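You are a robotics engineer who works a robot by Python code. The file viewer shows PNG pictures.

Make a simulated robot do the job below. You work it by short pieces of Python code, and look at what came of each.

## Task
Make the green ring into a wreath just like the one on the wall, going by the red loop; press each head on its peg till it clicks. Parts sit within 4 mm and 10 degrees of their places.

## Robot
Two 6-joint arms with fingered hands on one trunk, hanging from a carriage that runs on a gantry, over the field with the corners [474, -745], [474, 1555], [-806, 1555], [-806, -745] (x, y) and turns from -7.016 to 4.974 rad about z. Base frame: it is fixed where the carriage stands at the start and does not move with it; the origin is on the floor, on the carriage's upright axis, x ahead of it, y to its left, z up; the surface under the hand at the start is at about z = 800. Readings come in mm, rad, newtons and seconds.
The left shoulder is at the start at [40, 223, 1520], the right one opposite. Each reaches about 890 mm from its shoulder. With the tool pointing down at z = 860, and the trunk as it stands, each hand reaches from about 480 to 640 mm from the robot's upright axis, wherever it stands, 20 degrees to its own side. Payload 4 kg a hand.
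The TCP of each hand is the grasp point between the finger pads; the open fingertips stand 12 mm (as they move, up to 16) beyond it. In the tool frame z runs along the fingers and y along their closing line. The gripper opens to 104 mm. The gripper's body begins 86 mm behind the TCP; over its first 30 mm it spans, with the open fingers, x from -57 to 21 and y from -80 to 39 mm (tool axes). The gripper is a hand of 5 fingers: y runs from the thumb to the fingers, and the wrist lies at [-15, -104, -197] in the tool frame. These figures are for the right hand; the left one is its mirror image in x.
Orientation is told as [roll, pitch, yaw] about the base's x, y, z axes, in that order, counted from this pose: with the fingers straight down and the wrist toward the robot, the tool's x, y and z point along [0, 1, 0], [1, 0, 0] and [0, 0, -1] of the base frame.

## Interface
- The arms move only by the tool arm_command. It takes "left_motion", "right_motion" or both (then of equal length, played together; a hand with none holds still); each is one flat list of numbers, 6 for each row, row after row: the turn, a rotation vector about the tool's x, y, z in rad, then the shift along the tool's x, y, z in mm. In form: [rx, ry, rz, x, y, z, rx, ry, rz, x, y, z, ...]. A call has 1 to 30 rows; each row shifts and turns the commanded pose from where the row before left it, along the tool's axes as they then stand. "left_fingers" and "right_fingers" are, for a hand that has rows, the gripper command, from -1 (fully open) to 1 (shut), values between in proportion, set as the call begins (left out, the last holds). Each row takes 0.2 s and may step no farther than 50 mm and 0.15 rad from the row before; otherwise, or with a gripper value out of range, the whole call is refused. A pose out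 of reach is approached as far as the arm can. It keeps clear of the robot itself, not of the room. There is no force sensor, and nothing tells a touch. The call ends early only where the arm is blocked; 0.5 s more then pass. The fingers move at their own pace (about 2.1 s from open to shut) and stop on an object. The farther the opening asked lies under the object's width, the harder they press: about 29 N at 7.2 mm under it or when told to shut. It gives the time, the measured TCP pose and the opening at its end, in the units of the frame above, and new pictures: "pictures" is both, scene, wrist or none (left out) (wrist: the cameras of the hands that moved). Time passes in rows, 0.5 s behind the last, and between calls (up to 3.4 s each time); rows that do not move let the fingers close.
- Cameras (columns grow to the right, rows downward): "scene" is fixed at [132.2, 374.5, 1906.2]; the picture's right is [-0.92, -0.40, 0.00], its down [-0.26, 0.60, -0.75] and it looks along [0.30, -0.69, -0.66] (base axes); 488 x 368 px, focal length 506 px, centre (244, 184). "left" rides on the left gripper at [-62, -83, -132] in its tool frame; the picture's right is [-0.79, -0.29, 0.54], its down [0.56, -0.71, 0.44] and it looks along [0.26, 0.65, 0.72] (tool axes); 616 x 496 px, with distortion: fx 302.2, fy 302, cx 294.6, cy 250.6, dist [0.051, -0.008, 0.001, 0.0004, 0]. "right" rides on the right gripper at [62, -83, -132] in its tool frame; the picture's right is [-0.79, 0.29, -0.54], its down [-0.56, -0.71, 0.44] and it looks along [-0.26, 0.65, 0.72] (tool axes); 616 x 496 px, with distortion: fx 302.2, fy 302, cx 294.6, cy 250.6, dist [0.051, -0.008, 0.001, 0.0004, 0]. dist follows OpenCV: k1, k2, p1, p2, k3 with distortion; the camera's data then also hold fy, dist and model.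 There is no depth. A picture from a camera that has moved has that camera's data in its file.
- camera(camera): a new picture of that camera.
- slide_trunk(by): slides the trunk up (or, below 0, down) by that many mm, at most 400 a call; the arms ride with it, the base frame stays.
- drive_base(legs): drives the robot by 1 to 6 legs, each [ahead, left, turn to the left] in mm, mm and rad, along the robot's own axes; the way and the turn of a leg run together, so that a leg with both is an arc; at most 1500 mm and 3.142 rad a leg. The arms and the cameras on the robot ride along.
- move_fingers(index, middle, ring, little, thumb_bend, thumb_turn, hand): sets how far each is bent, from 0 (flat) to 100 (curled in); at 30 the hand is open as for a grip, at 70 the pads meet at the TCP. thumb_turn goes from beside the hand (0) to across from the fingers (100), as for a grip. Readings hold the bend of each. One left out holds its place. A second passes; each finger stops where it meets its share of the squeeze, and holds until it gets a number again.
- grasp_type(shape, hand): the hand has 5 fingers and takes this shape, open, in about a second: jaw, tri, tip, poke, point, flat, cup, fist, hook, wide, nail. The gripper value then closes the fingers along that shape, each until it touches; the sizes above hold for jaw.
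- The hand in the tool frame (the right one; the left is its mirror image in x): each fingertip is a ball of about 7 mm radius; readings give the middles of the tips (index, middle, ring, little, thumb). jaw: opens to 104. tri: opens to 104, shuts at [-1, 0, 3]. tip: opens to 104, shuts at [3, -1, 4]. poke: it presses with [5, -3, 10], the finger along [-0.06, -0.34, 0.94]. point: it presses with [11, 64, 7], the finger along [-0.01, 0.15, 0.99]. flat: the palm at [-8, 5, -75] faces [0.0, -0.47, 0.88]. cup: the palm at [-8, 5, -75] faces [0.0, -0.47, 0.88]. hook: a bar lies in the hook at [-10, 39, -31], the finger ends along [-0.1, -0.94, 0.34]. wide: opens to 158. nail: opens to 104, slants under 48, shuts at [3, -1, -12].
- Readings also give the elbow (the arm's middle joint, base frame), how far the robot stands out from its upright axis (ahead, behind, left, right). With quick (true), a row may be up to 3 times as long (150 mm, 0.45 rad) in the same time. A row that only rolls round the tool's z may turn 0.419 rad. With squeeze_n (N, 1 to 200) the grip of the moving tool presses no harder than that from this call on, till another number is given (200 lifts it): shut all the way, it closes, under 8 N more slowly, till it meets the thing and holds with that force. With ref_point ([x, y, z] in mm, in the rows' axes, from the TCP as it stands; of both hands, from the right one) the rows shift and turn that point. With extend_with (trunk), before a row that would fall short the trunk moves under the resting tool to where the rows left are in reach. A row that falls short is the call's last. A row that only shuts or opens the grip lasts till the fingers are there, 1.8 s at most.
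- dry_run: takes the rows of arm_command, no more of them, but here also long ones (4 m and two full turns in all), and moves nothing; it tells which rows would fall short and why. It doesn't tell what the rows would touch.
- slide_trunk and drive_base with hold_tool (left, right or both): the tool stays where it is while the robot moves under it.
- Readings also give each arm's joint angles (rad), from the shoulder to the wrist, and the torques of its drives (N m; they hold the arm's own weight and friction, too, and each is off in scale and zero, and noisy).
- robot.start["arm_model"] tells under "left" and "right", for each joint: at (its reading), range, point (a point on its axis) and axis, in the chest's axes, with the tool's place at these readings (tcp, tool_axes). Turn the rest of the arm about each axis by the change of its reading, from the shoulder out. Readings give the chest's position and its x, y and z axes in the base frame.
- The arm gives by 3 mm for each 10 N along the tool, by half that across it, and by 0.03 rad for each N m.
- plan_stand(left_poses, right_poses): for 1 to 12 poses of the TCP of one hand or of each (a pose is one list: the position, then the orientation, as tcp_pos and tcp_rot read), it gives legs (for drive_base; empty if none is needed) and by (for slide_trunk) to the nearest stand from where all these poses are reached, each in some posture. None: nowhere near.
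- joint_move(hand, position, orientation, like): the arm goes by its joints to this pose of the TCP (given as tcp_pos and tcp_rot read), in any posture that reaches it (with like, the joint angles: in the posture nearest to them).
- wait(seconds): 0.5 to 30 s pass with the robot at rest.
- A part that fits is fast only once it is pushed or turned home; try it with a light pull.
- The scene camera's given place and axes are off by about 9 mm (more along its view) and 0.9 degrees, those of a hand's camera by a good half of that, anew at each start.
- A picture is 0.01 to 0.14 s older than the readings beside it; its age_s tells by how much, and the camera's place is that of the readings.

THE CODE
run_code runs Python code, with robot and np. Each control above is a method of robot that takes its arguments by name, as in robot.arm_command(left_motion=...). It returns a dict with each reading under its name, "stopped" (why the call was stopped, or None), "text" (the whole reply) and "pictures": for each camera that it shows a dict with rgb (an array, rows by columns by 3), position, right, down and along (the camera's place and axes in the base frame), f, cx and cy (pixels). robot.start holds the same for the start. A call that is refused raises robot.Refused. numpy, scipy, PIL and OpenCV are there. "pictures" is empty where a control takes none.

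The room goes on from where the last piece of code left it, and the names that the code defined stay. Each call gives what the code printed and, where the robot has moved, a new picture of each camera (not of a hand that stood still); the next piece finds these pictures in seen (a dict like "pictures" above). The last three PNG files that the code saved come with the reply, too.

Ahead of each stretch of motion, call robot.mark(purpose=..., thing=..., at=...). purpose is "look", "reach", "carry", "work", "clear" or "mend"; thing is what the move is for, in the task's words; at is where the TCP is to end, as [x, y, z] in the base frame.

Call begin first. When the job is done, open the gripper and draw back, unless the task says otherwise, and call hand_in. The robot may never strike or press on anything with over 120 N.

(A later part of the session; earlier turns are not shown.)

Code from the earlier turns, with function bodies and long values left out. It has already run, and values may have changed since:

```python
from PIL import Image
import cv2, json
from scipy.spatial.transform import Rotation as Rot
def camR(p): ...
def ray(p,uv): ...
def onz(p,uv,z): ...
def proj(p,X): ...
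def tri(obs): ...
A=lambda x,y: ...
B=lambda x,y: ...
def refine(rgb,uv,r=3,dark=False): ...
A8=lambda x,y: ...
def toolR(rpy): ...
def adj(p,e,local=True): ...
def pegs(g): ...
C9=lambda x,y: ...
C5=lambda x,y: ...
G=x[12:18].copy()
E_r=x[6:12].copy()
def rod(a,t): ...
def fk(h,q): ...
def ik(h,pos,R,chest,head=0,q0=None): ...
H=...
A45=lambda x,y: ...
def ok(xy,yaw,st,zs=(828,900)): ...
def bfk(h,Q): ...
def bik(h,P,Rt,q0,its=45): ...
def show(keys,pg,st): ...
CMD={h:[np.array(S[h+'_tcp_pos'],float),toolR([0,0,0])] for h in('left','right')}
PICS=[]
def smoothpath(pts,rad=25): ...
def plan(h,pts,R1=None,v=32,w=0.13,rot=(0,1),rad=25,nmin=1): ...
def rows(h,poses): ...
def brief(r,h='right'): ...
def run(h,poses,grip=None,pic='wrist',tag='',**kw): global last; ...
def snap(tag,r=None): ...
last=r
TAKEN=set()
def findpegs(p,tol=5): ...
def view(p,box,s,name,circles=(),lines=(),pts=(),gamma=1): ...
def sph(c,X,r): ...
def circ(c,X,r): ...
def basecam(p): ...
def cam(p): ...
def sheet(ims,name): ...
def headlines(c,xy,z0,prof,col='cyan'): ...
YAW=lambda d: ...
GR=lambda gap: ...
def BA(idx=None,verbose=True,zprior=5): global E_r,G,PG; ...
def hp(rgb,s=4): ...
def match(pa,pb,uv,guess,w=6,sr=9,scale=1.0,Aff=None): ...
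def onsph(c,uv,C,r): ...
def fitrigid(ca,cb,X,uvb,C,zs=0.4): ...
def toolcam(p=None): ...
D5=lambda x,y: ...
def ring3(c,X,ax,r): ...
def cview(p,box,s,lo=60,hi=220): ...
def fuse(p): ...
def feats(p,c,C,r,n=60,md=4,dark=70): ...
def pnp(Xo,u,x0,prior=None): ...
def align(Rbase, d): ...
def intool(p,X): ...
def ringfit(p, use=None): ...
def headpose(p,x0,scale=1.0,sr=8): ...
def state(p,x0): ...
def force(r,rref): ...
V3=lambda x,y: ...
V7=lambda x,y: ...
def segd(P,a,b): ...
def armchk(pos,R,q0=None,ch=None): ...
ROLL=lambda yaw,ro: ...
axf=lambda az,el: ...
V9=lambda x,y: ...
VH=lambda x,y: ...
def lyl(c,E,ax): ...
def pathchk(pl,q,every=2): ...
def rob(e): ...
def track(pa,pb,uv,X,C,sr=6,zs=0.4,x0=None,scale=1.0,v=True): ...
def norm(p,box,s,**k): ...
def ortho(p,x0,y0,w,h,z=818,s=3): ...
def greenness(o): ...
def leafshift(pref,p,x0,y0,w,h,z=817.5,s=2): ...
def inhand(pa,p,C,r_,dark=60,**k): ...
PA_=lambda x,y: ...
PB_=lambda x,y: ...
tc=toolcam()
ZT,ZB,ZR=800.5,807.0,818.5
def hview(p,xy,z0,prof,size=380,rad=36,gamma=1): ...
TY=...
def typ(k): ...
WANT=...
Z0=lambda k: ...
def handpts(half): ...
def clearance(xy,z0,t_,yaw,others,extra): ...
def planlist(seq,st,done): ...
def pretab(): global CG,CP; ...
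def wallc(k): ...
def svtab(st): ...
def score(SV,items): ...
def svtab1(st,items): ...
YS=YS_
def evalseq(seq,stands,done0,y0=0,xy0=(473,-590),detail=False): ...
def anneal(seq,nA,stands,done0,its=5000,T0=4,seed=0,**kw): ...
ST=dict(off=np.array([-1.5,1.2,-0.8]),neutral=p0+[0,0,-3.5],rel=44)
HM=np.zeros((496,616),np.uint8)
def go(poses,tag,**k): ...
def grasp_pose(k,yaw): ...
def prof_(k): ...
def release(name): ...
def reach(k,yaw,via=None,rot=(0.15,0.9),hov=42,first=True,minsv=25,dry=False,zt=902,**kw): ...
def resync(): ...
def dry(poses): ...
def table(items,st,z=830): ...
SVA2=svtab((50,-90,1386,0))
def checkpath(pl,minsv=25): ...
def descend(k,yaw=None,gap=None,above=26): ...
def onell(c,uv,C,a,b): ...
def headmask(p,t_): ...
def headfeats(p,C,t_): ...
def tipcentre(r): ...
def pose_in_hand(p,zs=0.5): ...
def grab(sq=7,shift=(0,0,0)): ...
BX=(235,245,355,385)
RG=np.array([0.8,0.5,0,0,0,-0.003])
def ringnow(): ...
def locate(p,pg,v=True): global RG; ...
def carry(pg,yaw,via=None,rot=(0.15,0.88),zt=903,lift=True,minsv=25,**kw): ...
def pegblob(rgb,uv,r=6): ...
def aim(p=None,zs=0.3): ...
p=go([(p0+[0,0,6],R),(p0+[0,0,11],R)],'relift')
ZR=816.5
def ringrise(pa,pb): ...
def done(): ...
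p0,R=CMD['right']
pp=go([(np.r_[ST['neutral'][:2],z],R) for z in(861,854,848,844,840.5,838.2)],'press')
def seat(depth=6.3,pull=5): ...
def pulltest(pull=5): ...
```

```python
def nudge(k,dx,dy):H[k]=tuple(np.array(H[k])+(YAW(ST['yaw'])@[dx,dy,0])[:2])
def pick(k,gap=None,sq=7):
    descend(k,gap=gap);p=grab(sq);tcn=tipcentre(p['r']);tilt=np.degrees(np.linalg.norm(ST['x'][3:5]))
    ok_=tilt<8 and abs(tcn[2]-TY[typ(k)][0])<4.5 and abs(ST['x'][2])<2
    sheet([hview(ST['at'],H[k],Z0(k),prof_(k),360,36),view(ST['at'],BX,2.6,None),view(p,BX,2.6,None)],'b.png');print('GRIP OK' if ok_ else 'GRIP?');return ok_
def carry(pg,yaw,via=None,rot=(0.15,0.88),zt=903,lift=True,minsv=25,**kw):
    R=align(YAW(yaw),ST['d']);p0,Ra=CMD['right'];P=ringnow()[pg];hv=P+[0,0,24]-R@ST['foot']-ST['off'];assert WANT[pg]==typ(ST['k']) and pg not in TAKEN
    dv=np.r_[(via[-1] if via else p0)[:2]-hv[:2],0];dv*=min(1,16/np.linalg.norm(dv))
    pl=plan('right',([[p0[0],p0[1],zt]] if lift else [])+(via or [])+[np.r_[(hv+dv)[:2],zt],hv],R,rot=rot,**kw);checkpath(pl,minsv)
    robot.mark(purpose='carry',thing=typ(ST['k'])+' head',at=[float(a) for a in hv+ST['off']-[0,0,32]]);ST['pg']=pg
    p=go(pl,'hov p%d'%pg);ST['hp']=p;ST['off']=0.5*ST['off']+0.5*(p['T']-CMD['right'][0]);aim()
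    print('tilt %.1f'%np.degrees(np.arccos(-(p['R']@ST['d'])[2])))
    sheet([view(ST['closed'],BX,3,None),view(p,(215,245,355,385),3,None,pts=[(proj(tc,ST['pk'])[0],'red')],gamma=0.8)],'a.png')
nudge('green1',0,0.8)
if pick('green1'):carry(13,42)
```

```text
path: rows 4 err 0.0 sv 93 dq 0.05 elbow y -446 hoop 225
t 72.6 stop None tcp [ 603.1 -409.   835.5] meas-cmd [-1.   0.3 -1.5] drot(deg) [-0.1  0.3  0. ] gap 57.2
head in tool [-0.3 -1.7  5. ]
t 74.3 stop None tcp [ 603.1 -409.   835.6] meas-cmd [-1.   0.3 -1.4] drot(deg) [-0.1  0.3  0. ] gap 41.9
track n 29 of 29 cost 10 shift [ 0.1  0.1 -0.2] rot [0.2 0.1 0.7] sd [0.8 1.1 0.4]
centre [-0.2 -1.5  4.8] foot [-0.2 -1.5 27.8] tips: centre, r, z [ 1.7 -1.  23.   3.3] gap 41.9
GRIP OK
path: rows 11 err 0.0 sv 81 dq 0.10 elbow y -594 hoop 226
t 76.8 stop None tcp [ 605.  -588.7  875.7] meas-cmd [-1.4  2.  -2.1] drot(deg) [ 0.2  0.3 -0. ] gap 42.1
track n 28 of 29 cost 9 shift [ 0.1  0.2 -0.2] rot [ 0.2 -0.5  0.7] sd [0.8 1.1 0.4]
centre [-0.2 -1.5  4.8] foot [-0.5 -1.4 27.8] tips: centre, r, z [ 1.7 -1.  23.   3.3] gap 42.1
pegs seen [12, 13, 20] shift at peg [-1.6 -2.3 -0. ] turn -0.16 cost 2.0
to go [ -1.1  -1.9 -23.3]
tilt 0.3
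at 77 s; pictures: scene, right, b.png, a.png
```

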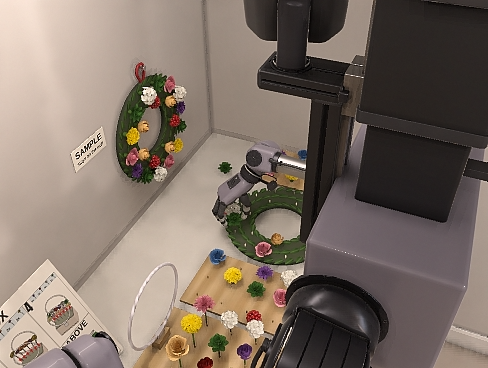

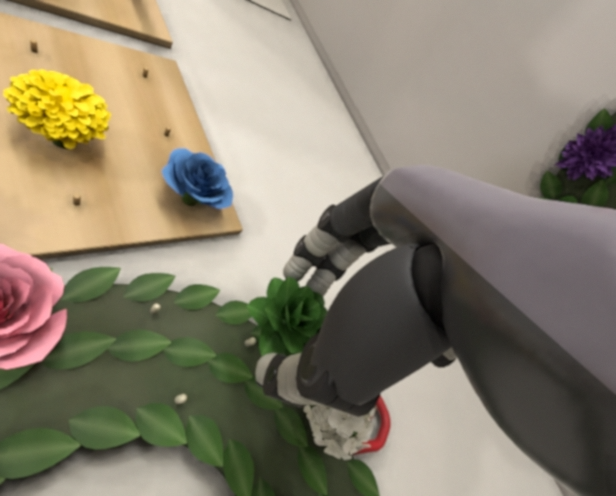

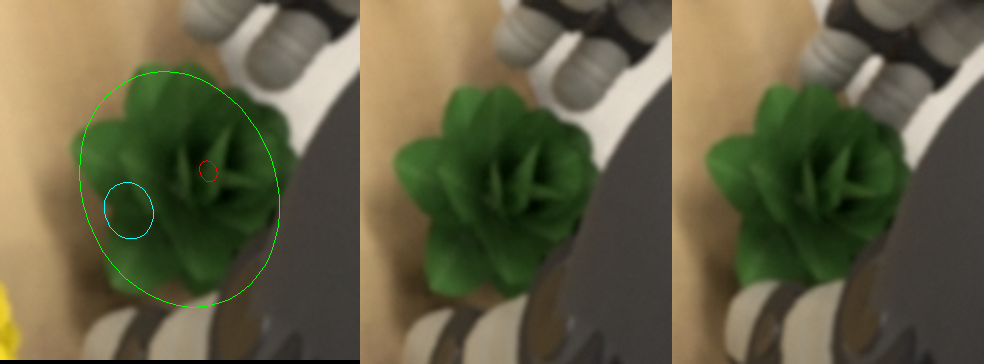

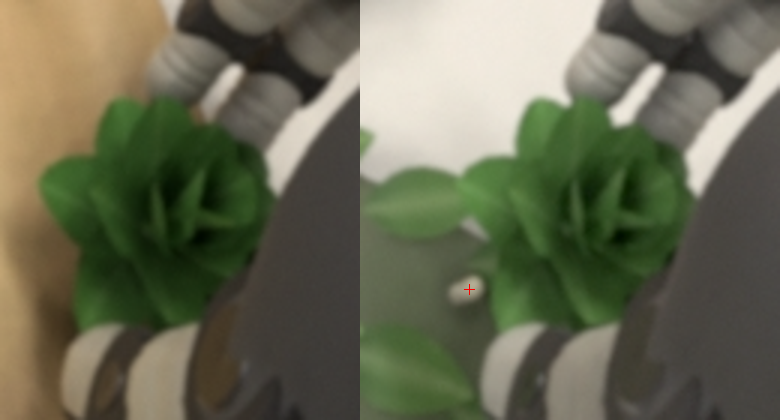

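```python
if seat():done();reach('yellow1',45)
print(RG[:2],np.degrees(RG[5]))
```

```text
t 78.8 stop None tcp [ 604.4 -590.9  841.1] meas-cmd [-0.9  1.7  1.9] drot(deg) [-0.1  0.2  0.1] gap 42.6
track n 27 of 29 cost 13 shift [-0.9  0.5  0.5] rot [-1.1 -1.4  0.7] sd [1.1 1.4 0.5]
centre [-1.2 -1.1  5.5] foot [-1.8 -0.6 28.5] tips: centre, r, z [ 1.9 -1.8 22.3  3.6] gap 42.6
press force [-0.8  0.1  5.3] went down -34.5 seat at -32.3 slip [-1.   0.3  0.7]
t 79.5 stop None tcp [ 602.9 -589.7  847.8] meas-cmd [-2.4  2.9 -2.7] drot(deg) [ 0.2  0.3 -0.1] gap 41.2
track n 26 of 29 cost 13 shift [-1.1  0.2  1.8] rot [-0.1 -1.6  1.4] sd [1.2 1.4 0.5]
centre [-1.4 -1.4  6.8] foot [-2.1 -1.3 29.8] tips: centre, r, z [ 1.9 -1.8 22.3  3.6] gap 41.2
pull force [ 0.4 -0.5 -2.7] hand rose 7.8 rise against the ring (0.9, 43) head in grip [-0.2 -0.3  1.3]
HOLDS
t 80.2 stop None tcp [ 604.  -590.9  844.4] meas-cmd [-1.3  1.7 -1.1] drot(deg) [ 0.1  0.2 -0. ] gap 41.7
path: rows 11 err 0.0 sv 77 dq 0.12 elbow y -600 hoop 281
t 83.7 stop None tcp [ 534.9 -422.3  882.2] meas-cmd [-0.5  0.2 -1. ] drot(deg) [-0.   0.4 -0.3] gap 49.7
[-1.1  1.8] 0.9448565065275537
at 84 s; pictures: scene, right, b.png, a.png
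```

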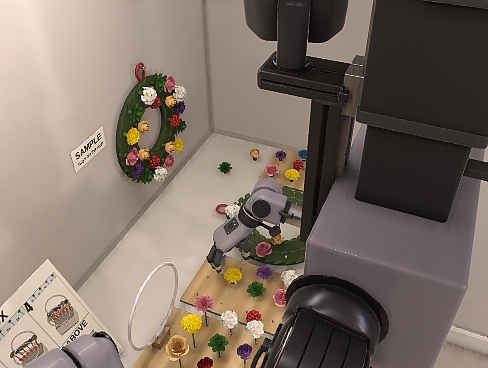

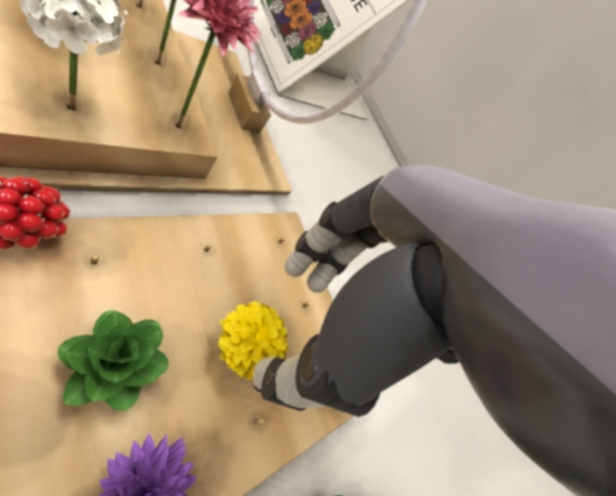

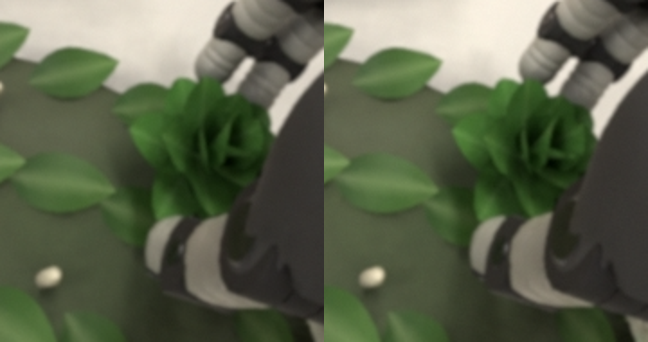

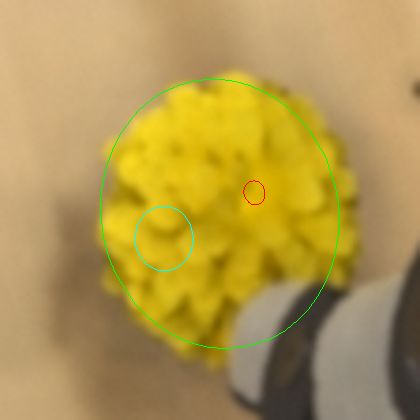

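```python
nudge('yellow1',-0.5,-0.2)
if pick('yellow1'):carry(12,45)
```

```text
path: rows 5 err 0.0 sv 80 dq 0.04 elbow y -484 hoop 268
t 85.1 stop None tcp [ 534.6 -422.5  838.8] meas-cmd [-0.4 -0.1 -1.6] drot(deg) [-0.   0.4 -0.3] gap 57.5
head in tool [-0.4 -2.5  4.5]
t 87.2 stop None tcp [ 534.8 -422.4  839.2] meas-cmd [-0.2  0.  -1.2] drot(deg) [-0.   0.4 -0.3] gap 40.6
track n 1 of 44 cost 0 shift [ 1.2  1.7 -0. ] rot [0.2 0.  0.4] sd [8.5 7.8 7.4]
centre [ 0.7 -0.9  4.5] foot [ 0.7 -0.8 31.5] tips: centre, r, z [-3.1 -1.8 22.7  4. ] gap 40.6
GRIP OK
path: rows 9 err 0.0 sv 74 dq 0.12 elbow y -609 hoop 270
t 89.4 stop None tcp [ 555.  -553.4  880.5] meas-cmd [ 0.6  0.5 -0.7] drot(deg) [-0.1  0.2 -0.3] gap 40.7
track n 27 of 44 cost 9 shift [ 0.2  3.3 -0.1] rot [ 6.9 -2.2  0.1] sd [1.  1.2 0.6]
centre [-0.2  0.8  4.4] foot [-1.3 -2.3 31.2] tips: centre, r, z [-3.1 -1.8 22.7  4. ] gap 40.7
pegs seen [12, 20] shift at peg [-0.8 -0.9 -0.1] turn 0.17 cost 0.2
to go [ -1.3   1.9 -25.6]
tilt 7.2
at 89 s; pictures: scene, right, b.png, a.png
```

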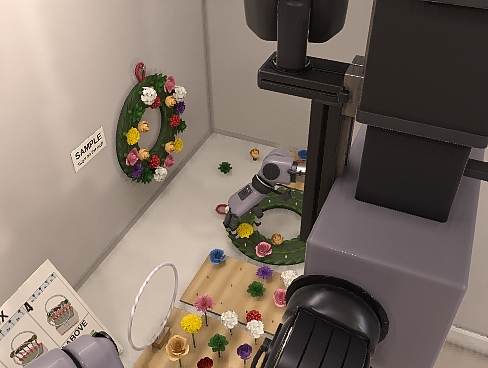

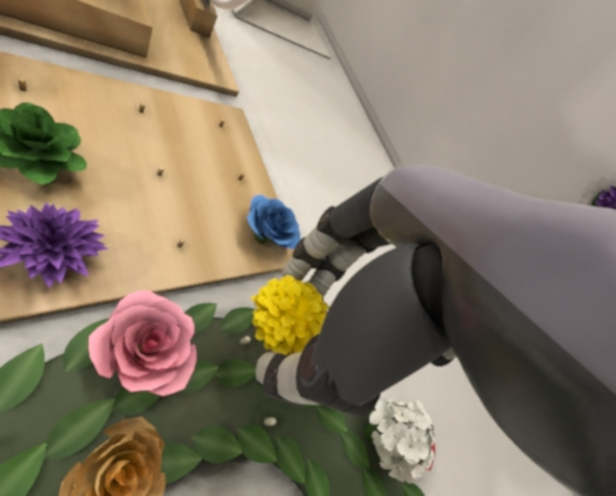

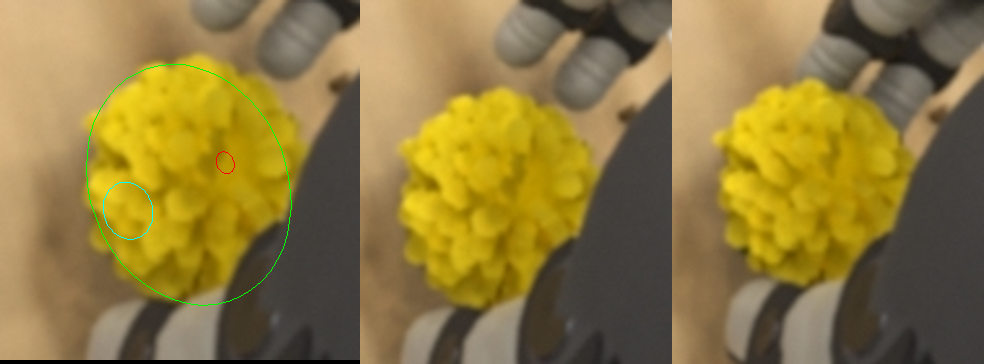

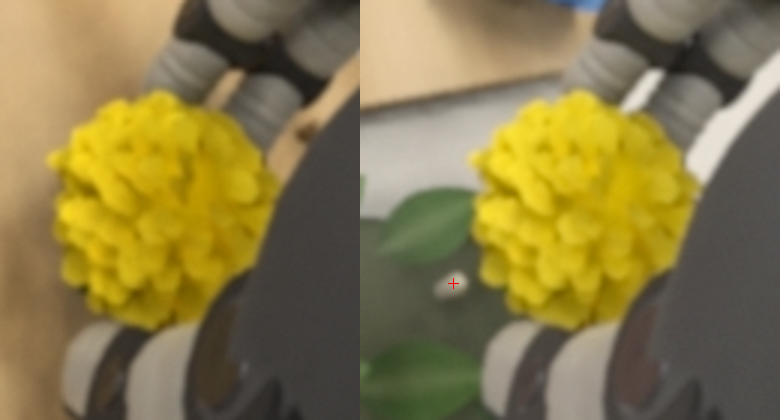

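```python
byt=lambda t_:[q for q in PICS if q['tag']==t_][-1]
sheet([hview(byt(t_),H['yellow1'],ZB,[(0,6),(12,6),(27,23)],400,36) for t_ in('hov p13','relift','hov p19','hov green1')],'a.png')
x=track(ST['at'],ST['hp'],ST['u'],ST['X'],ST['C'],zs=3,x0=ST['x'])
```

```text
track n 38 of 44 cost 15 shift [ 0.3  2.7 -1. ] rot [ 7.7 -3.6  0.6] sd [1.  1.  0.6]
at 89 s; pictures: a.png
```

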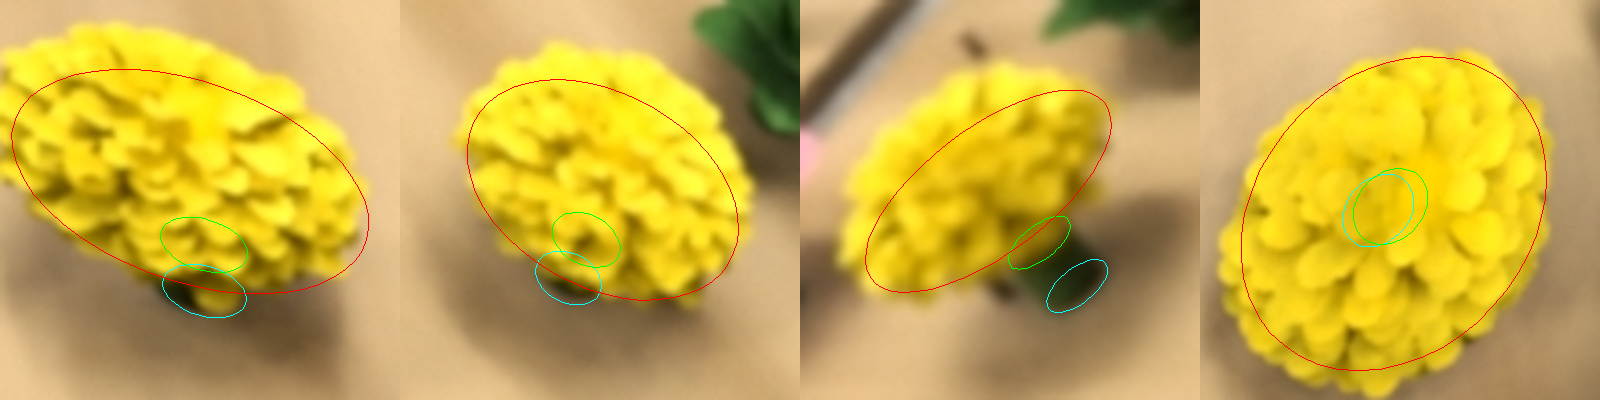

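```python
def pose_in_hand(p,zs=0.5,v=True):
    t_=typ(ST['k']);zc=TY[t_][1];x0=ST.get('x');z0=0 if x0 is None else x0[2]
    x=track(ST['at'],p,ST['u'],ST['X'],ST['C'],zs=zs,x0=x0,sr=11,v=False);x[2]=z0
    x=track(ST['at'],p,ST['u'],ST['X'],ST['C'],zs=zs,x0=x,sr=5,v=v);ST['x']=x
    d=Rot.from_rotvec(x[3:]).apply(ST['d0']);ST['d']=d;ST['foot']=ST['C']+x[:3]+zc*d
    if v:print('centre',ST['C']+x[:3],'foot',ST['foot'],'tips: centre, r, z',tipcentre(p['r']),'gap',p['r']['right_finger_gap'])
def seat(depth=7,pull=5,adjust=(0,0,0)):
    p=ST['hp'];p0,Ra=CMD['right'];ft=ST['foot']+adjust;dl=p['R']@(ST['pk']-ft);dz=dl[2]-(G[2]-ZR)-1.5;nm=typ(ST['k'])
    R=align(Ra,ST['d']) if np.degrees(np.arccos(-(Ra@ST['d'])[2]))>2.5 else Ra;rv=Rot.from_matrix(Ra.T@R).as_rotvec();f0=p0+Ra@ft
    ST['neutral']=f0+[dl[0],dl[1],dz]-R@ft;robot.mark(purpose='work',thing=nm+' head, press on its peg',at=[float(a) for a in ST['neutral']+ST['off']-[0,0,depth]])
    zz=[-3,-9,-16,dz+9.5,dz+4,dz,dz-depth*0.6,dz-depth];pl=[]
    for a,z in zip([0.45,0.9]+[1]*6,zz):Ri=Ra@Rot.from_rotvec(rv*a).as_matrix();pl.append((f0+[dl[0]*a,dl[1]*a,z]-Ri@ft,Ri))
    t_=dry(pl);assert t_.startswith('every'),t_
    pp=go(pl,'press');ST['pp']=pp;x0=ST['x'].copy();F=force(pp['r'],p['r']);pose_in_hand(pp,3,False)
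    print('press force',F,'went down %.1f seat at %.1f'%(pp['T'][2]-p['T'][2],dz),'slip',ST['x'][:3]-x0[:3],np.degrees(ST['x'][3:]-x0[3:]))
    if F[2]<4 or np.abs(ST['x'][3:]-x0[3:]).max()>0.16 or ST['x'][2]-x0[2]<-5:print('CHECK');sheet([view(p,BX,3,None),view(pp,BX,3,None)],'a.png');return False
    return pulltest(pull)
def pulltest(pull=5):
    R=CMD['right'][1];pp=ST['pp'];robot.mark(purpose='work',thing=typ(ST['k'])+' head, light pull',at=[float(a) for a in ST['neutral']+ST['off']+[0,0,pull]])
    pu=go([(ST['neutral']+[0,0,z],R) for z in(0,pull)],'pull');rr=ringrise(pp,pu);x0=ST['x'].copy();pose_in_hand(pu,3,False);up_=pu['T'][2]-pp['T'][2];Fz=force(pu['r'],ST['hp']['r'])
    print('pull force',Fz,'hand rose %.1f'%up_,'rise against the ring',rr,'head in grip',ST['x'][:3]-x0[:3],'tilt %.1f'%np.degrees(np.arccos(-(pu['R']@ST['d'])[2])))
    sheet([view(q,(175,235,355,425),1.8,None) for q in(pp,pu)],'b.png');ST['rel']=pu['r']['right_finger_gap']+9
    ok_=rr is not None and rr[0]<2.5 and up_>4.5 and up_-rr[0]>3.5;print('HOLDS' if ok_ else 'NOT SURE');return ok_
pose_in_hand(ST['hp'],1.5);ok=seat(adjust=(0,-0.6,0))
```

```text
track n 38 of 44 cost 15 shift [ 0.2  2.9 -0.8] rot [ 7.6 -3.5  0.5] sd [1.  1.  0.6]
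centre [-0.2  0.3  3.7] foot [-1.9 -3.1 30.4] tips: centre, r, z [-3.1 -1.8 22.7  4. ] gap 40.7
t 91.4 stop None tcp [ 553.9 -552.4  840.7] meas-cmd [1.8 2.3 1.7] drot(deg) [-0.1 -0.   0.1] gap 40.1
press force [-0.1 -0.8  7.7] went down -39.9 seat at -35.4 slip [-0.   0.3 -3.2] [ 0.7 -2.5 -1.2]
t 92.2 stop None tcp [ 551.2 -552.4  848.1] meas-cmd [-0.9  2.3 -2.9] drot(deg) [0.  0.1 0. ] gap 39.6
pull force [ 0.4 -1.2 -2.5] hand rose 7.4 rise against the ring (1.7, 32) head in grip [-0.1 -1.1  0.4] tilt 2.0
HOLDS
at 92 s; pictures: scene, right, b.png
```

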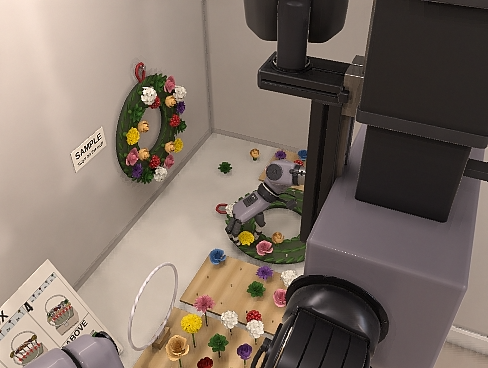

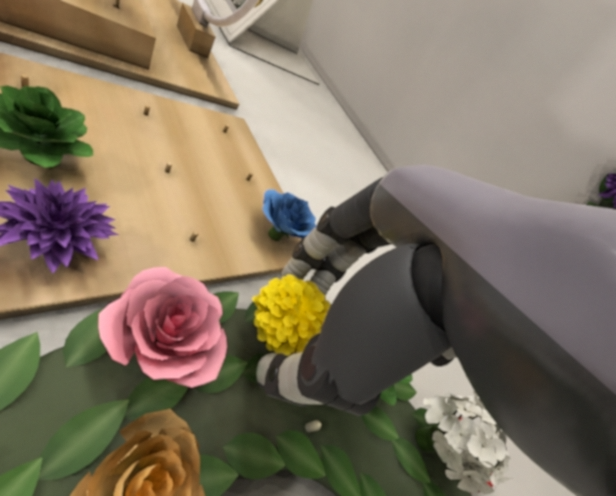

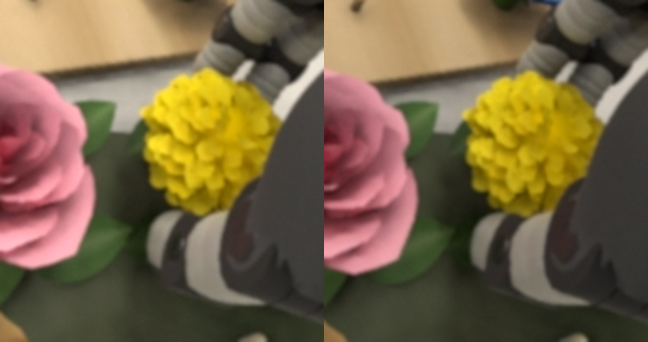

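```python
def leave(zt=903):
    p0,R=CMD['right'];pl=[(p0.copy(),R)]+plan('right',[[p0[0],p0[1],zt]],v=25);go(pl,'leave',grip=GR(ST['rel']),pic='none')
def drive(legs):
    global last
    r=robot.drive_base(legs=legs);last=r;print('drove',r['stopped'],r['chest position'],r['right_tcp_pos'],r['left_tcp_pos'])
    p=snap('drive',r);fuse(p);resync();p['cmd']=[a.copy() for a in CMD['right']];return p
done();leave()
robot.mark(purpose='reach',thing='green head',at=[457,-410,835]);ST['off']=np.array([-0.8,1.0,-1.6])
drive([[-100,60,0]]);reach('green2',45,first=False)
```

```text
t 92.9 stop None tcp [ 551.8 -551.7  844.3] meas-cmd [-0.3  3.  -1.7] drot(deg) [0.  0.1 0. ] gap 39.8
t 95.2 stop None tcp [ 551.9 -553.   899.8] meas-cmd [-0.2  1.7 -3.2] drot(deg) [ 0.   0.1 -0. ] gap 48.6
drove None [49.7, -88.1, 1385.7] [448.6, -493.6, 902.2] [492.9, 235.9, 1127.0]
path: rows 5 err 0.0 sv 67 dq 0.20 elbow y -574 hoop 318
t 98.9 stop None tcp [ 457.6 -410.4  874.6] meas-cmd [-0.7 -1.3 -3.8] drot(deg) [ 0.  -0.   0.3] gap 48.6
at 99 s; pictures: scene, right, left, a.png
```

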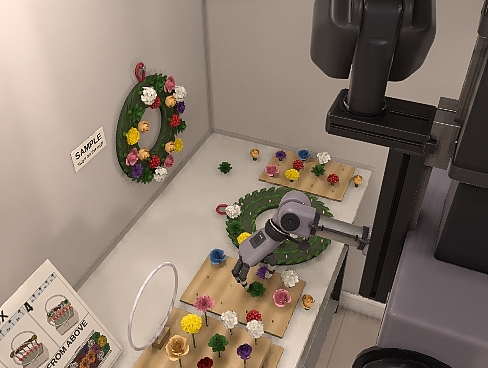

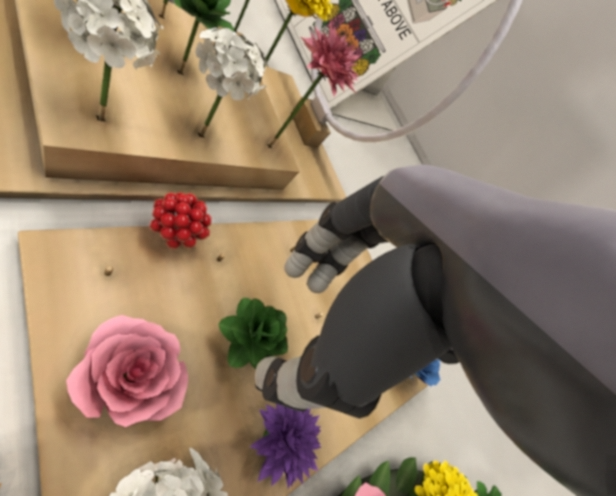

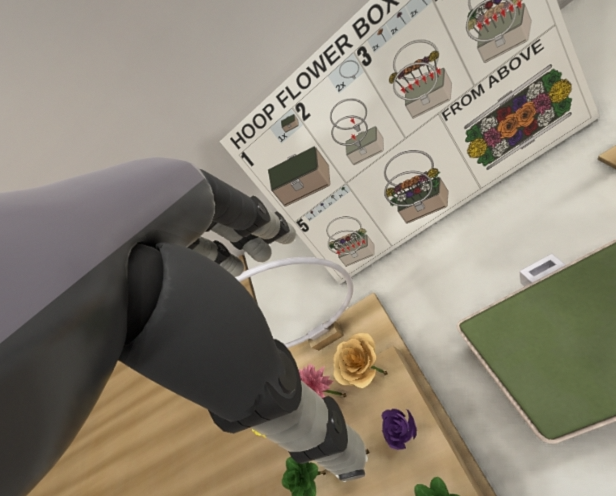

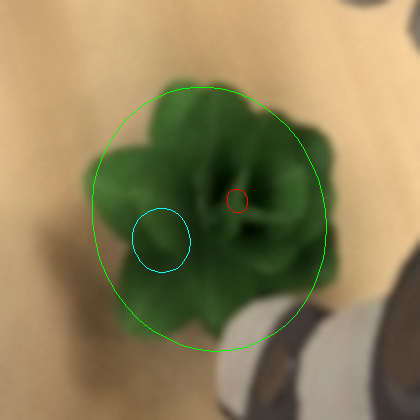

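```python
print({int(y):int(v) for y,v in zip(YS,SVA2[9]) if y%15==0})
nudge('green2',0,0.4)
if pick('green2'):carry(9,70)
```

```text
{-105: 83, -90: 80, -75: 76, -60: 71, -45: 62, -30: 50, -15: 34, 0: 21, 15: 15, 30: 16, 45: 34, 60: 47, 75: 53, 90: 57, 105: 57}
path: rows 4 err 0.0 sv 83 dq 0.05 elbow y -465 hoop 306
t 100.2 stop None tcp [ 459.3 -406.6  835.9] meas-cmd [ 0.8  0.7 -1.5] drot(deg) [ 0.  -0.   0.3] gap 56.1
head in tool [-0.3 -3.6  5.8]
t 102.2 stop None tcp [ 459.2 -406.4  836.1] meas-cmd [ 0.7  0.9 -1.3] drot(deg) [ 0.  -0.   0.3] gap 42.5
track n 23 of 23 cost 5 shift [-0.1  0.3  0.1] rot [0.2 0.1 0.9] sd [0.8 1.1 0.4]
centre [-0.3 -3.3  5.8] foot [-0.3 -3.4 28.8] tips: centre, r, z [ 0.5 -3.3 23.6  3.8] gap 42.5
GRIP OK
path: rows 11 err 0.0 sv 55 dq 0.16 elbow y -614 hoop 308
t 104.9 stop None tcp [ 381.6 -593.7  877.4] meas-cmd [ 1.4 -0.1 -1.5] drot(deg) [ 0.  -0.2 -0.3] gap 42.5
track n 19 of 23 cost 5 shift [-0.1  0.   0.1] rot [ 0.4 -0.3  0.9] sd [1.  1.4 0.4]
centre [-0.4 -3.6  5.8] foot [-0.5 -3.8 28.8] tips: centre, r, z [ 0.5 -3.3 23.6  3.8] gap 42.5
pegs seen [8, 9, 18] shift at peg [-1.5 -2.7 -0. ] turn 0.70 cost 1.1
to go [ -3.8  -2.4 -24.7]
tilt 0.7
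at 105 s; pictures: scene, right, b.png, a.png
```

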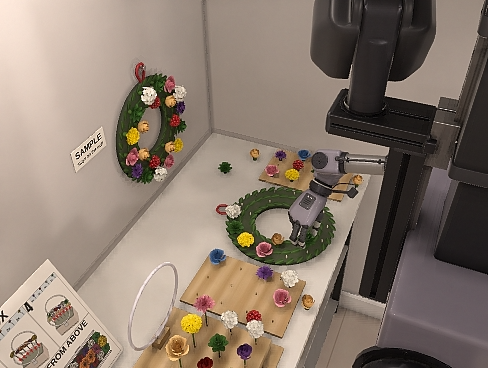

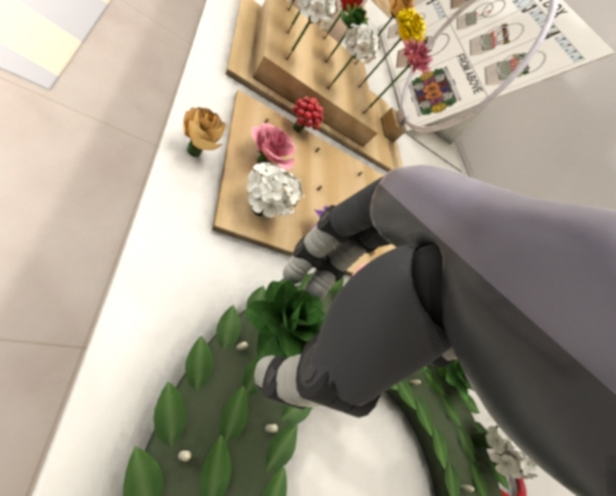

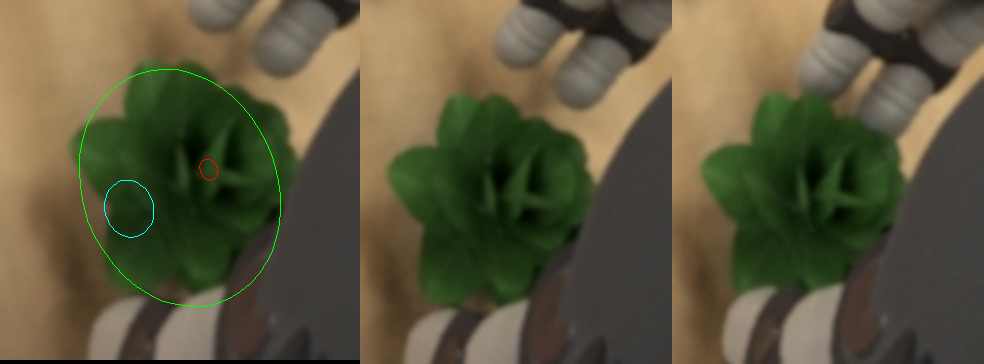

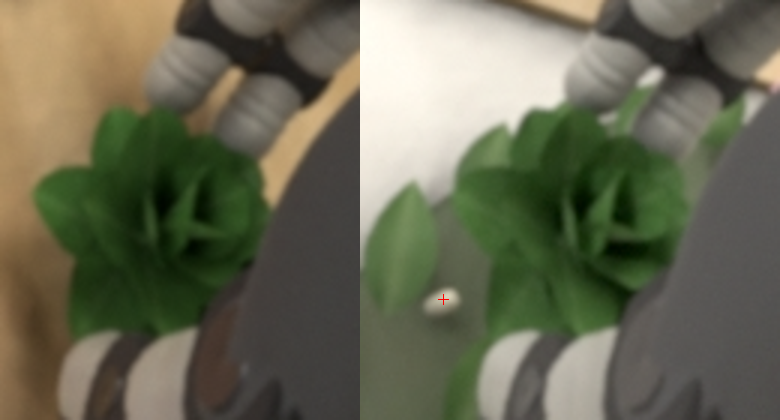

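```python
if seat():done();reach('purple1',72)
```

```text
t 106.8 stop None tcp [ 379.1 -596.8  840.2] meas-cmd [ 2.7 -0.8  1.9] drot(deg) [-0.1 -0.2 -0.1] gap 42.9
press force [-1.6  0.8 10.2] went down -37.2 seat at -33.7 slip [ 0.1  0.3 -2.1] [ 0.6 -1.   0.4]
t 107.7 stop None tcp [ 378.2 -596.1  847.6] meas-cmd [ 1.8 -0.1 -2.7] drot(deg) [-0.1 -0.1  0.2] gap 42.5
pull force [ 0.4 -0.4 -0.3] hand rose 7.4 rise against the ring (2.3, 29) head in grip [ 1.4 -2.2 -1.9] tilt 2.3
HOLDS
t 108.4 stop None tcp [ 376.4 -596.1  842.3] meas-cmd [ 0.  -0.1 -3. ] drot(deg) [-0.  -0.1  0.1] gap 42.5
path: rows 10 err 0.0 sv 54 dq 0.11 elbow y -615 hoop 351
t 111.7 stop None tcp [ 454.8 -470.7  874.2] meas-cmd [-0.3  0.1 -1.9] drot(deg) [-0.   0.1 -0.2] gap 51.2
at 112 s; pictures: scene, right, b.png, a.png
```

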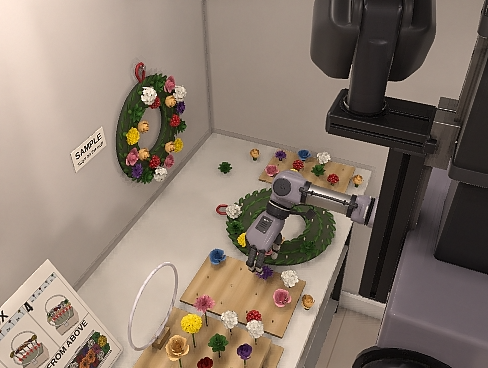

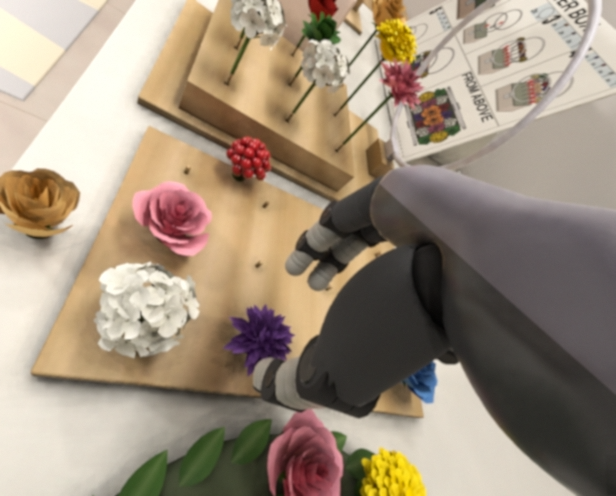

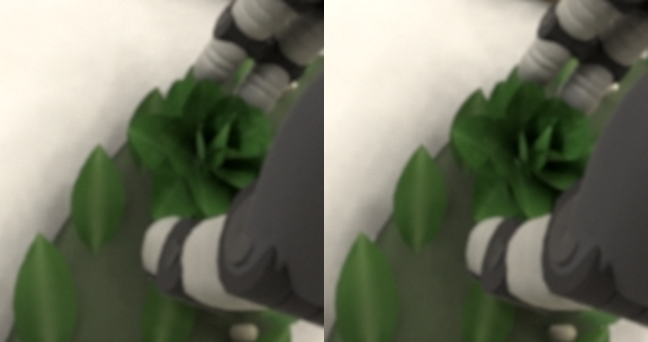

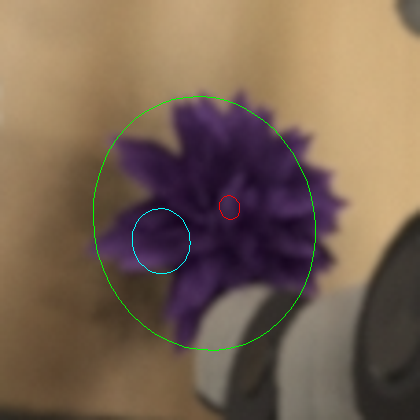

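```python
def vis(p,X,m=30):
    c=adj(p,E_r);d_=(X-c['position'])@c['along']
    if d_<60:return False
    u=proj(c,X)[0];r_=302*20/d_
    return m<u[0]<616-m and m<u[1]<496-m and not HM[max(0,int(u[1]-r_)):int(u[1]+r_),max(0,int(u[0]-r_)):int(u[0]+r_)].any()
def bestviews(k,n=4,start=0):
    X=np.r_[H[k],Z0(k)+20];c_=[(i,p) for i,p in enumerate(PICS) if i>=start and vis(p,X)];out=[]
    D=[(p['position']-X) for i,p in c_];dist=np.array([np.linalg.norm(d_) for d_ in D]);D=np.array(D)/dist[:,None];sc=250/dist
    for _ in range(min(n,len(c_))):
        j=np.argmax(sc*(1 if not out else np.min([np.arccos(np.clip(D@D[o],-1,1)) for o in out],0)));out.append(j)
    return [c_[j][0] for j in out]
def multi(keys,name='a.png',n=4,size=300,start=0):
    o=Image.new('RGB',(size*n,size*len(keys)))
    for a,k in enumerate(keys):
        ids=bestviews(k,n,start);print(k,ids)
        for b,i in enumerate(ids):o.paste(hview(PICS[i],H[k],Z0(k),prof_(k),size,36,gamma=0.8).crop((0,0,size,size)),(b*size,a*size))
    o.save(name)
multi(['purple1','red1','white1','pinkB','orA'],n=5,size=270)
```

```text
purple1 [30, 11, 21, 42, 41]
red1 [24, 46, 2, 49, 51]
white1 [51, 49, 0, 44, 48]
pinkB [46, 49, 51, 44, 48]
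orA [51, 49, 0, 48, 50]
at 112 s; pictures: a.png
```

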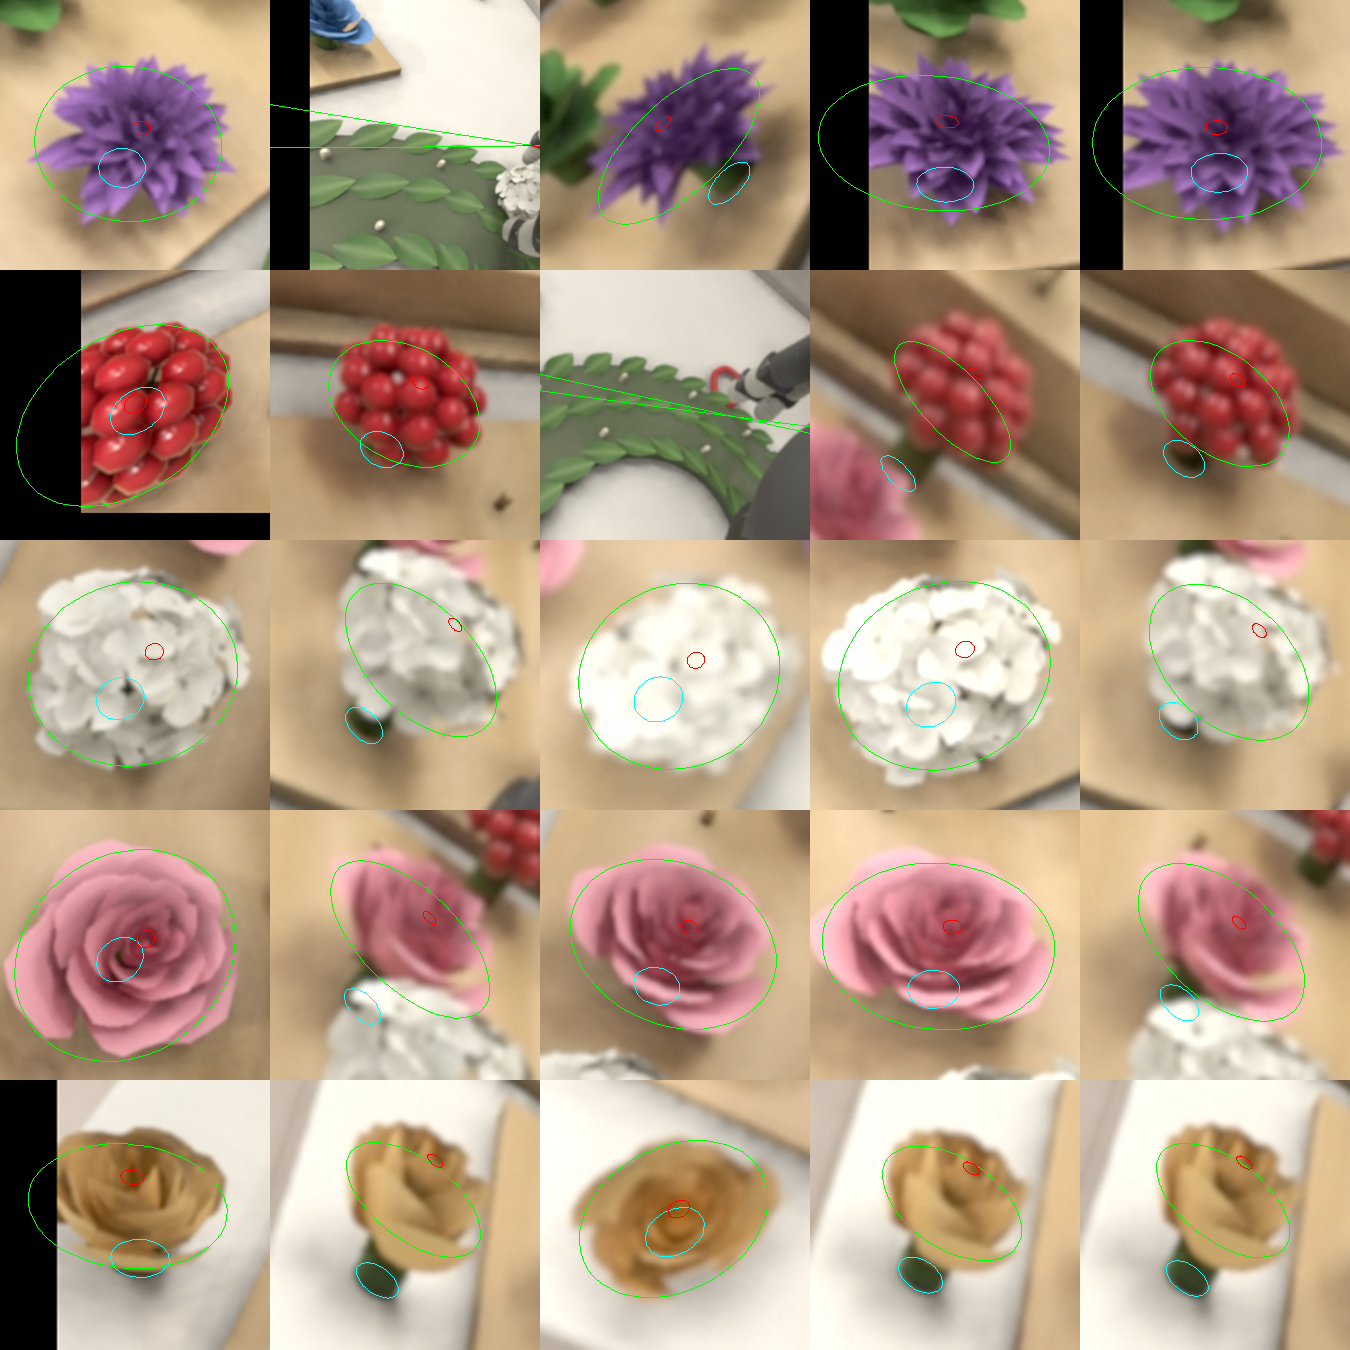

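```python
_vis=vis
def vis(p,X,m=30):
    c=adj(p,E_r);v=(X-c['position'])@camR(c)
    return v[2]>60 and np.hypot(v[0],v[1])/v[2]<1.2 and _vis(p,X,m)
H['purple1']=(457.8,-473.7)
if pick('purple1'):carry(10,76)
```

```text
path: rows 4 err 0.0 sv 86 dq 0.05 elbow y -514 hoop 340
t 112.9 stop None tcp [ 458.3 -471.2  832.1] meas-cmd [ 1.2  0.5 -2.3] drot(deg) [-0.   0.  -0.2] gap 55.5
head in tool [-0.7 -2.   4.7]
t 114.6 stop None tcp [ 457.9 -471.7  832.4] meas-cmd [ 0.8 -0.  -2. ] drot(deg) [-0.1  0.  -0.2] gap 41.9
track n 38 of 42 cost 15 shift [-0.2  1.1 -0.4] rot [ 1.8 -0.4  0.9] sd [0.7 0.9 0.4]
centre [-1.  -0.9  4.4] foot [-1.1 -1.5 24.9] tips: centre, r, z [-1.4  0.1 23.1  4. ] gap 41.9
GRIP OK
path: rows 8 err 0.0 sv 67 dq 0.10 elbow y -571 hoop 342
t 116.7 stop None tcp [ 424.9 -557.9  874.1] meas-cmd [-0.9 -0.8 -0.9] drot(deg) [0.1 0.1 0. ] gap 41.5
track n 37 of 42 cost 12 shift [-0.1  1.  -0.3] rot [ 1.4 -0.2  0.5] sd [0.7 0.9 0.4]
centre [-0.9 -0.9  4.4] foot [-1.  -1.5 24.9] tips: centre, r, z [-0.1  0.1 23.   4.3] gap 41.5
pegs seen [10, 20] shift at peg [-1.5  0.5  0.1] turn 0.18 cost 1.2
to go [ -0.9   1.  -24.9]
tilt 0.6
at 117 s; pictures: scene, right, b.png, a.png
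```

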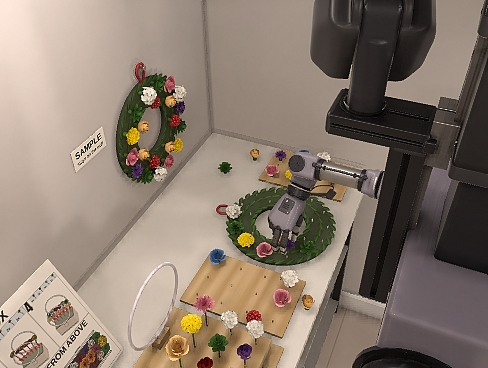

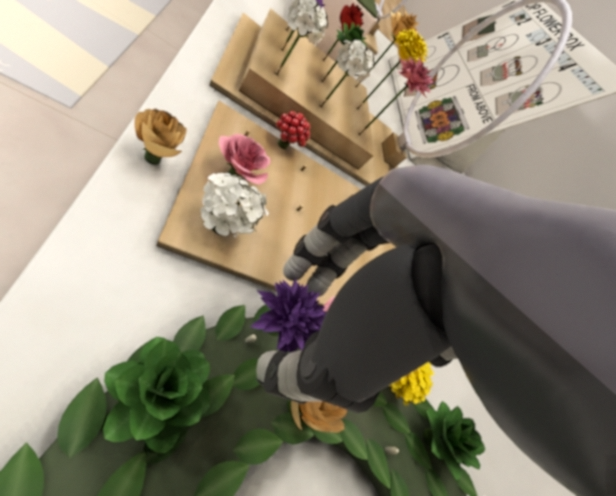

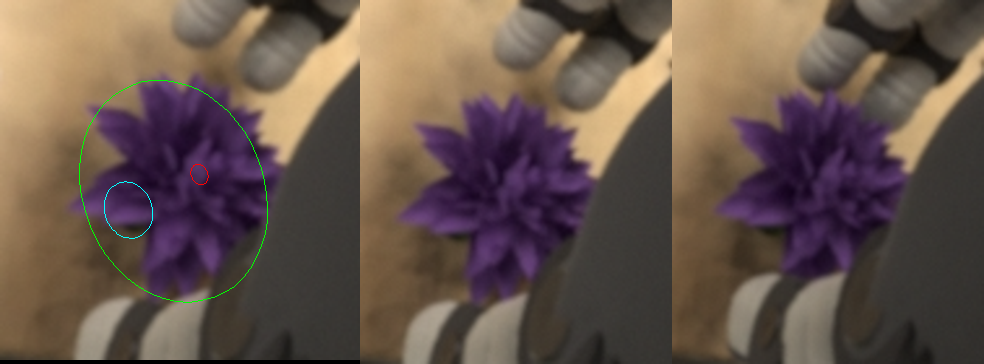

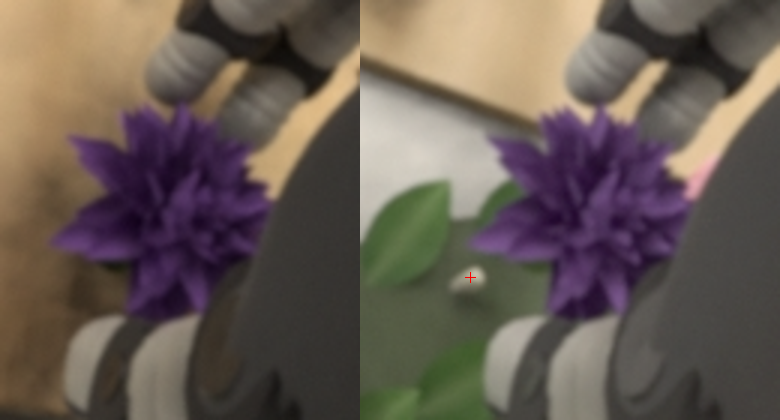

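```python
ok=seat()
a_,b_=PICS[46] if PICS[46]['tag']=='hov green2' else byt('hov green2'),byt('hov purple1')
a_=byt('hov green2')
for n_,u1,u2 in[('long white 1',(230,63),(325,63)),('long white 2 foot',(101,118),(227,82)),('block corner',(45,147),(185,84)),('plate corner',(343,198),(398,186))]:print(n_,tri([(cam(a_),u1),(cam(b_),u2)]))
print('long white 2',tri([(cam(byt('hov p10')),(306,16)),(cam(b_),(259,16)),(cam(a_),(110,24))]))
print('red1',{int(y):int(v) for y,v in zip(YS,SVA2['red1']) if y%10==0 and -10<=y<=60});print(18,{int(y):int(v) for y,v in zip(YS,SVA2[18]) if y%10==0})
```

```text
t 118.7 stop None tcp [ 425.6 -557.8  836.2] meas-cmd [ 0.7 -1.6  2.1] drot(deg) [0.1 0.  0.2] gap 42.0
press force [-1.9  0.5  9.3] went down -37.7 seat at -33.9 slip [ 0.2  0.6 -2.1] [ 0.9 -3.4  0.1]
t 119.5 stop None tcp [ 425.  -555.6  843.7] meas-cmd [ 0.1  0.6 -2.4] drot(deg) [0.1 0.  0.1] gap 41.0
pull force [ 0.6 -0.6 -3.3] hand rose 6.8 rise against the ring (1.7, 100) head in grip [ 0.5 -1.4  0.2] tilt 1.8
HOLDS
long white 1 (array([ 455.2, -257.9,  904.5]), [array([ 1.6, -0.9]), array([-1.3,  0.4])])
long white 2 foot (array([ 392.9, -260.1,  844.5]), [array([ 0.8, -0.1]), array([-0.5, -0.1])])
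block corner (array([ 364. , -278.8,  834.3]), [array([-1.4,  0.1]), array([0.8, 0.2])])
plate corner (array([ 540.4, -337.6,  886.8]), [array([ 9.2, -3.6]), array([-8.9,  1.5])])
long white 2 (array([ 391.9, -263.4,  905.7]), [array([0.9, 2. ]), array([-2.6, -3. ]), array([2., 0.])])
red1 {-10: 0, 0: 0, 10: 82, 20: 79, 30: 76, 40: 75, 50: 75, 60: 76}
18 {-110: 85, -100: 84, -90: 82, -80: 79, -70: 76, -60: 72, -50: 67, -40: 60, -30: 52, -20: 42, -10: 34, 0: 28, 10: 25, 20: 28, 30: 38, 40: 47, 50: 50, 60: 52, 70: 49, 80: 43, 90: 36, 100: 28, 110: 21}
at 119 s; pictures: scene, right, b.png
```

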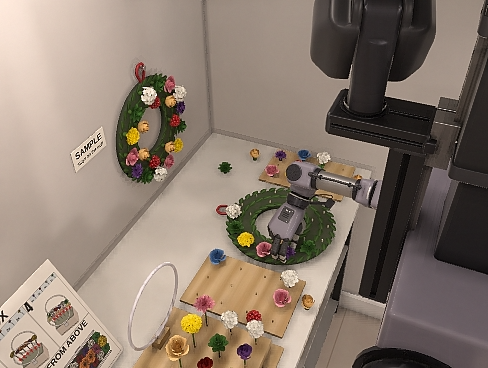

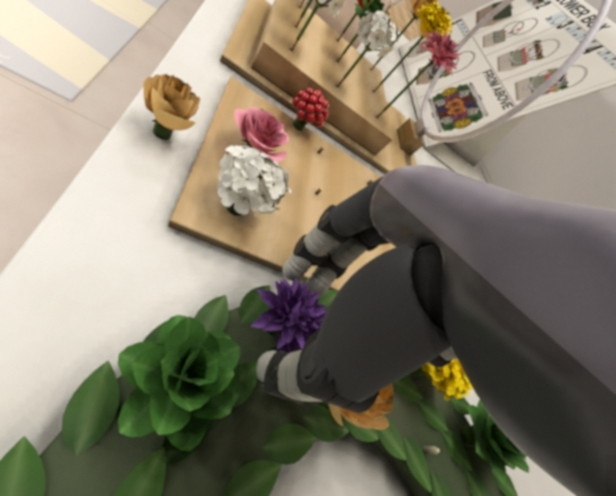

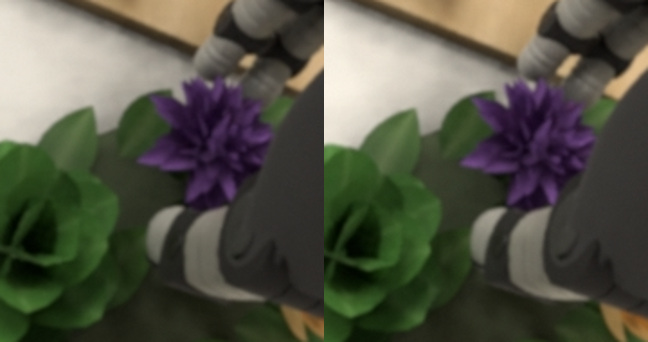

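```python
done();reach('red1',14,rot=(0.15,0.75))
```

```text
t 120.1 stop None tcp [ 425.3 -556.3  839.2] meas-cmd [ 0.4 -0.1 -1.9] drot(deg) [ 0.1  0.1 -0. ] gap 41.0
path: rows 18 err 0.0 sv 66 dq 0.21 elbow y -587 hoop 309
t 124.7 stop None tcp [ 429.2 -322.3  877. ] meas-cmd [-0.7  1.1 -2.4] drot(deg) [0.1 0.2 0.2] gap 50.0
at 125 s; pictures: scene, right, a.png
```

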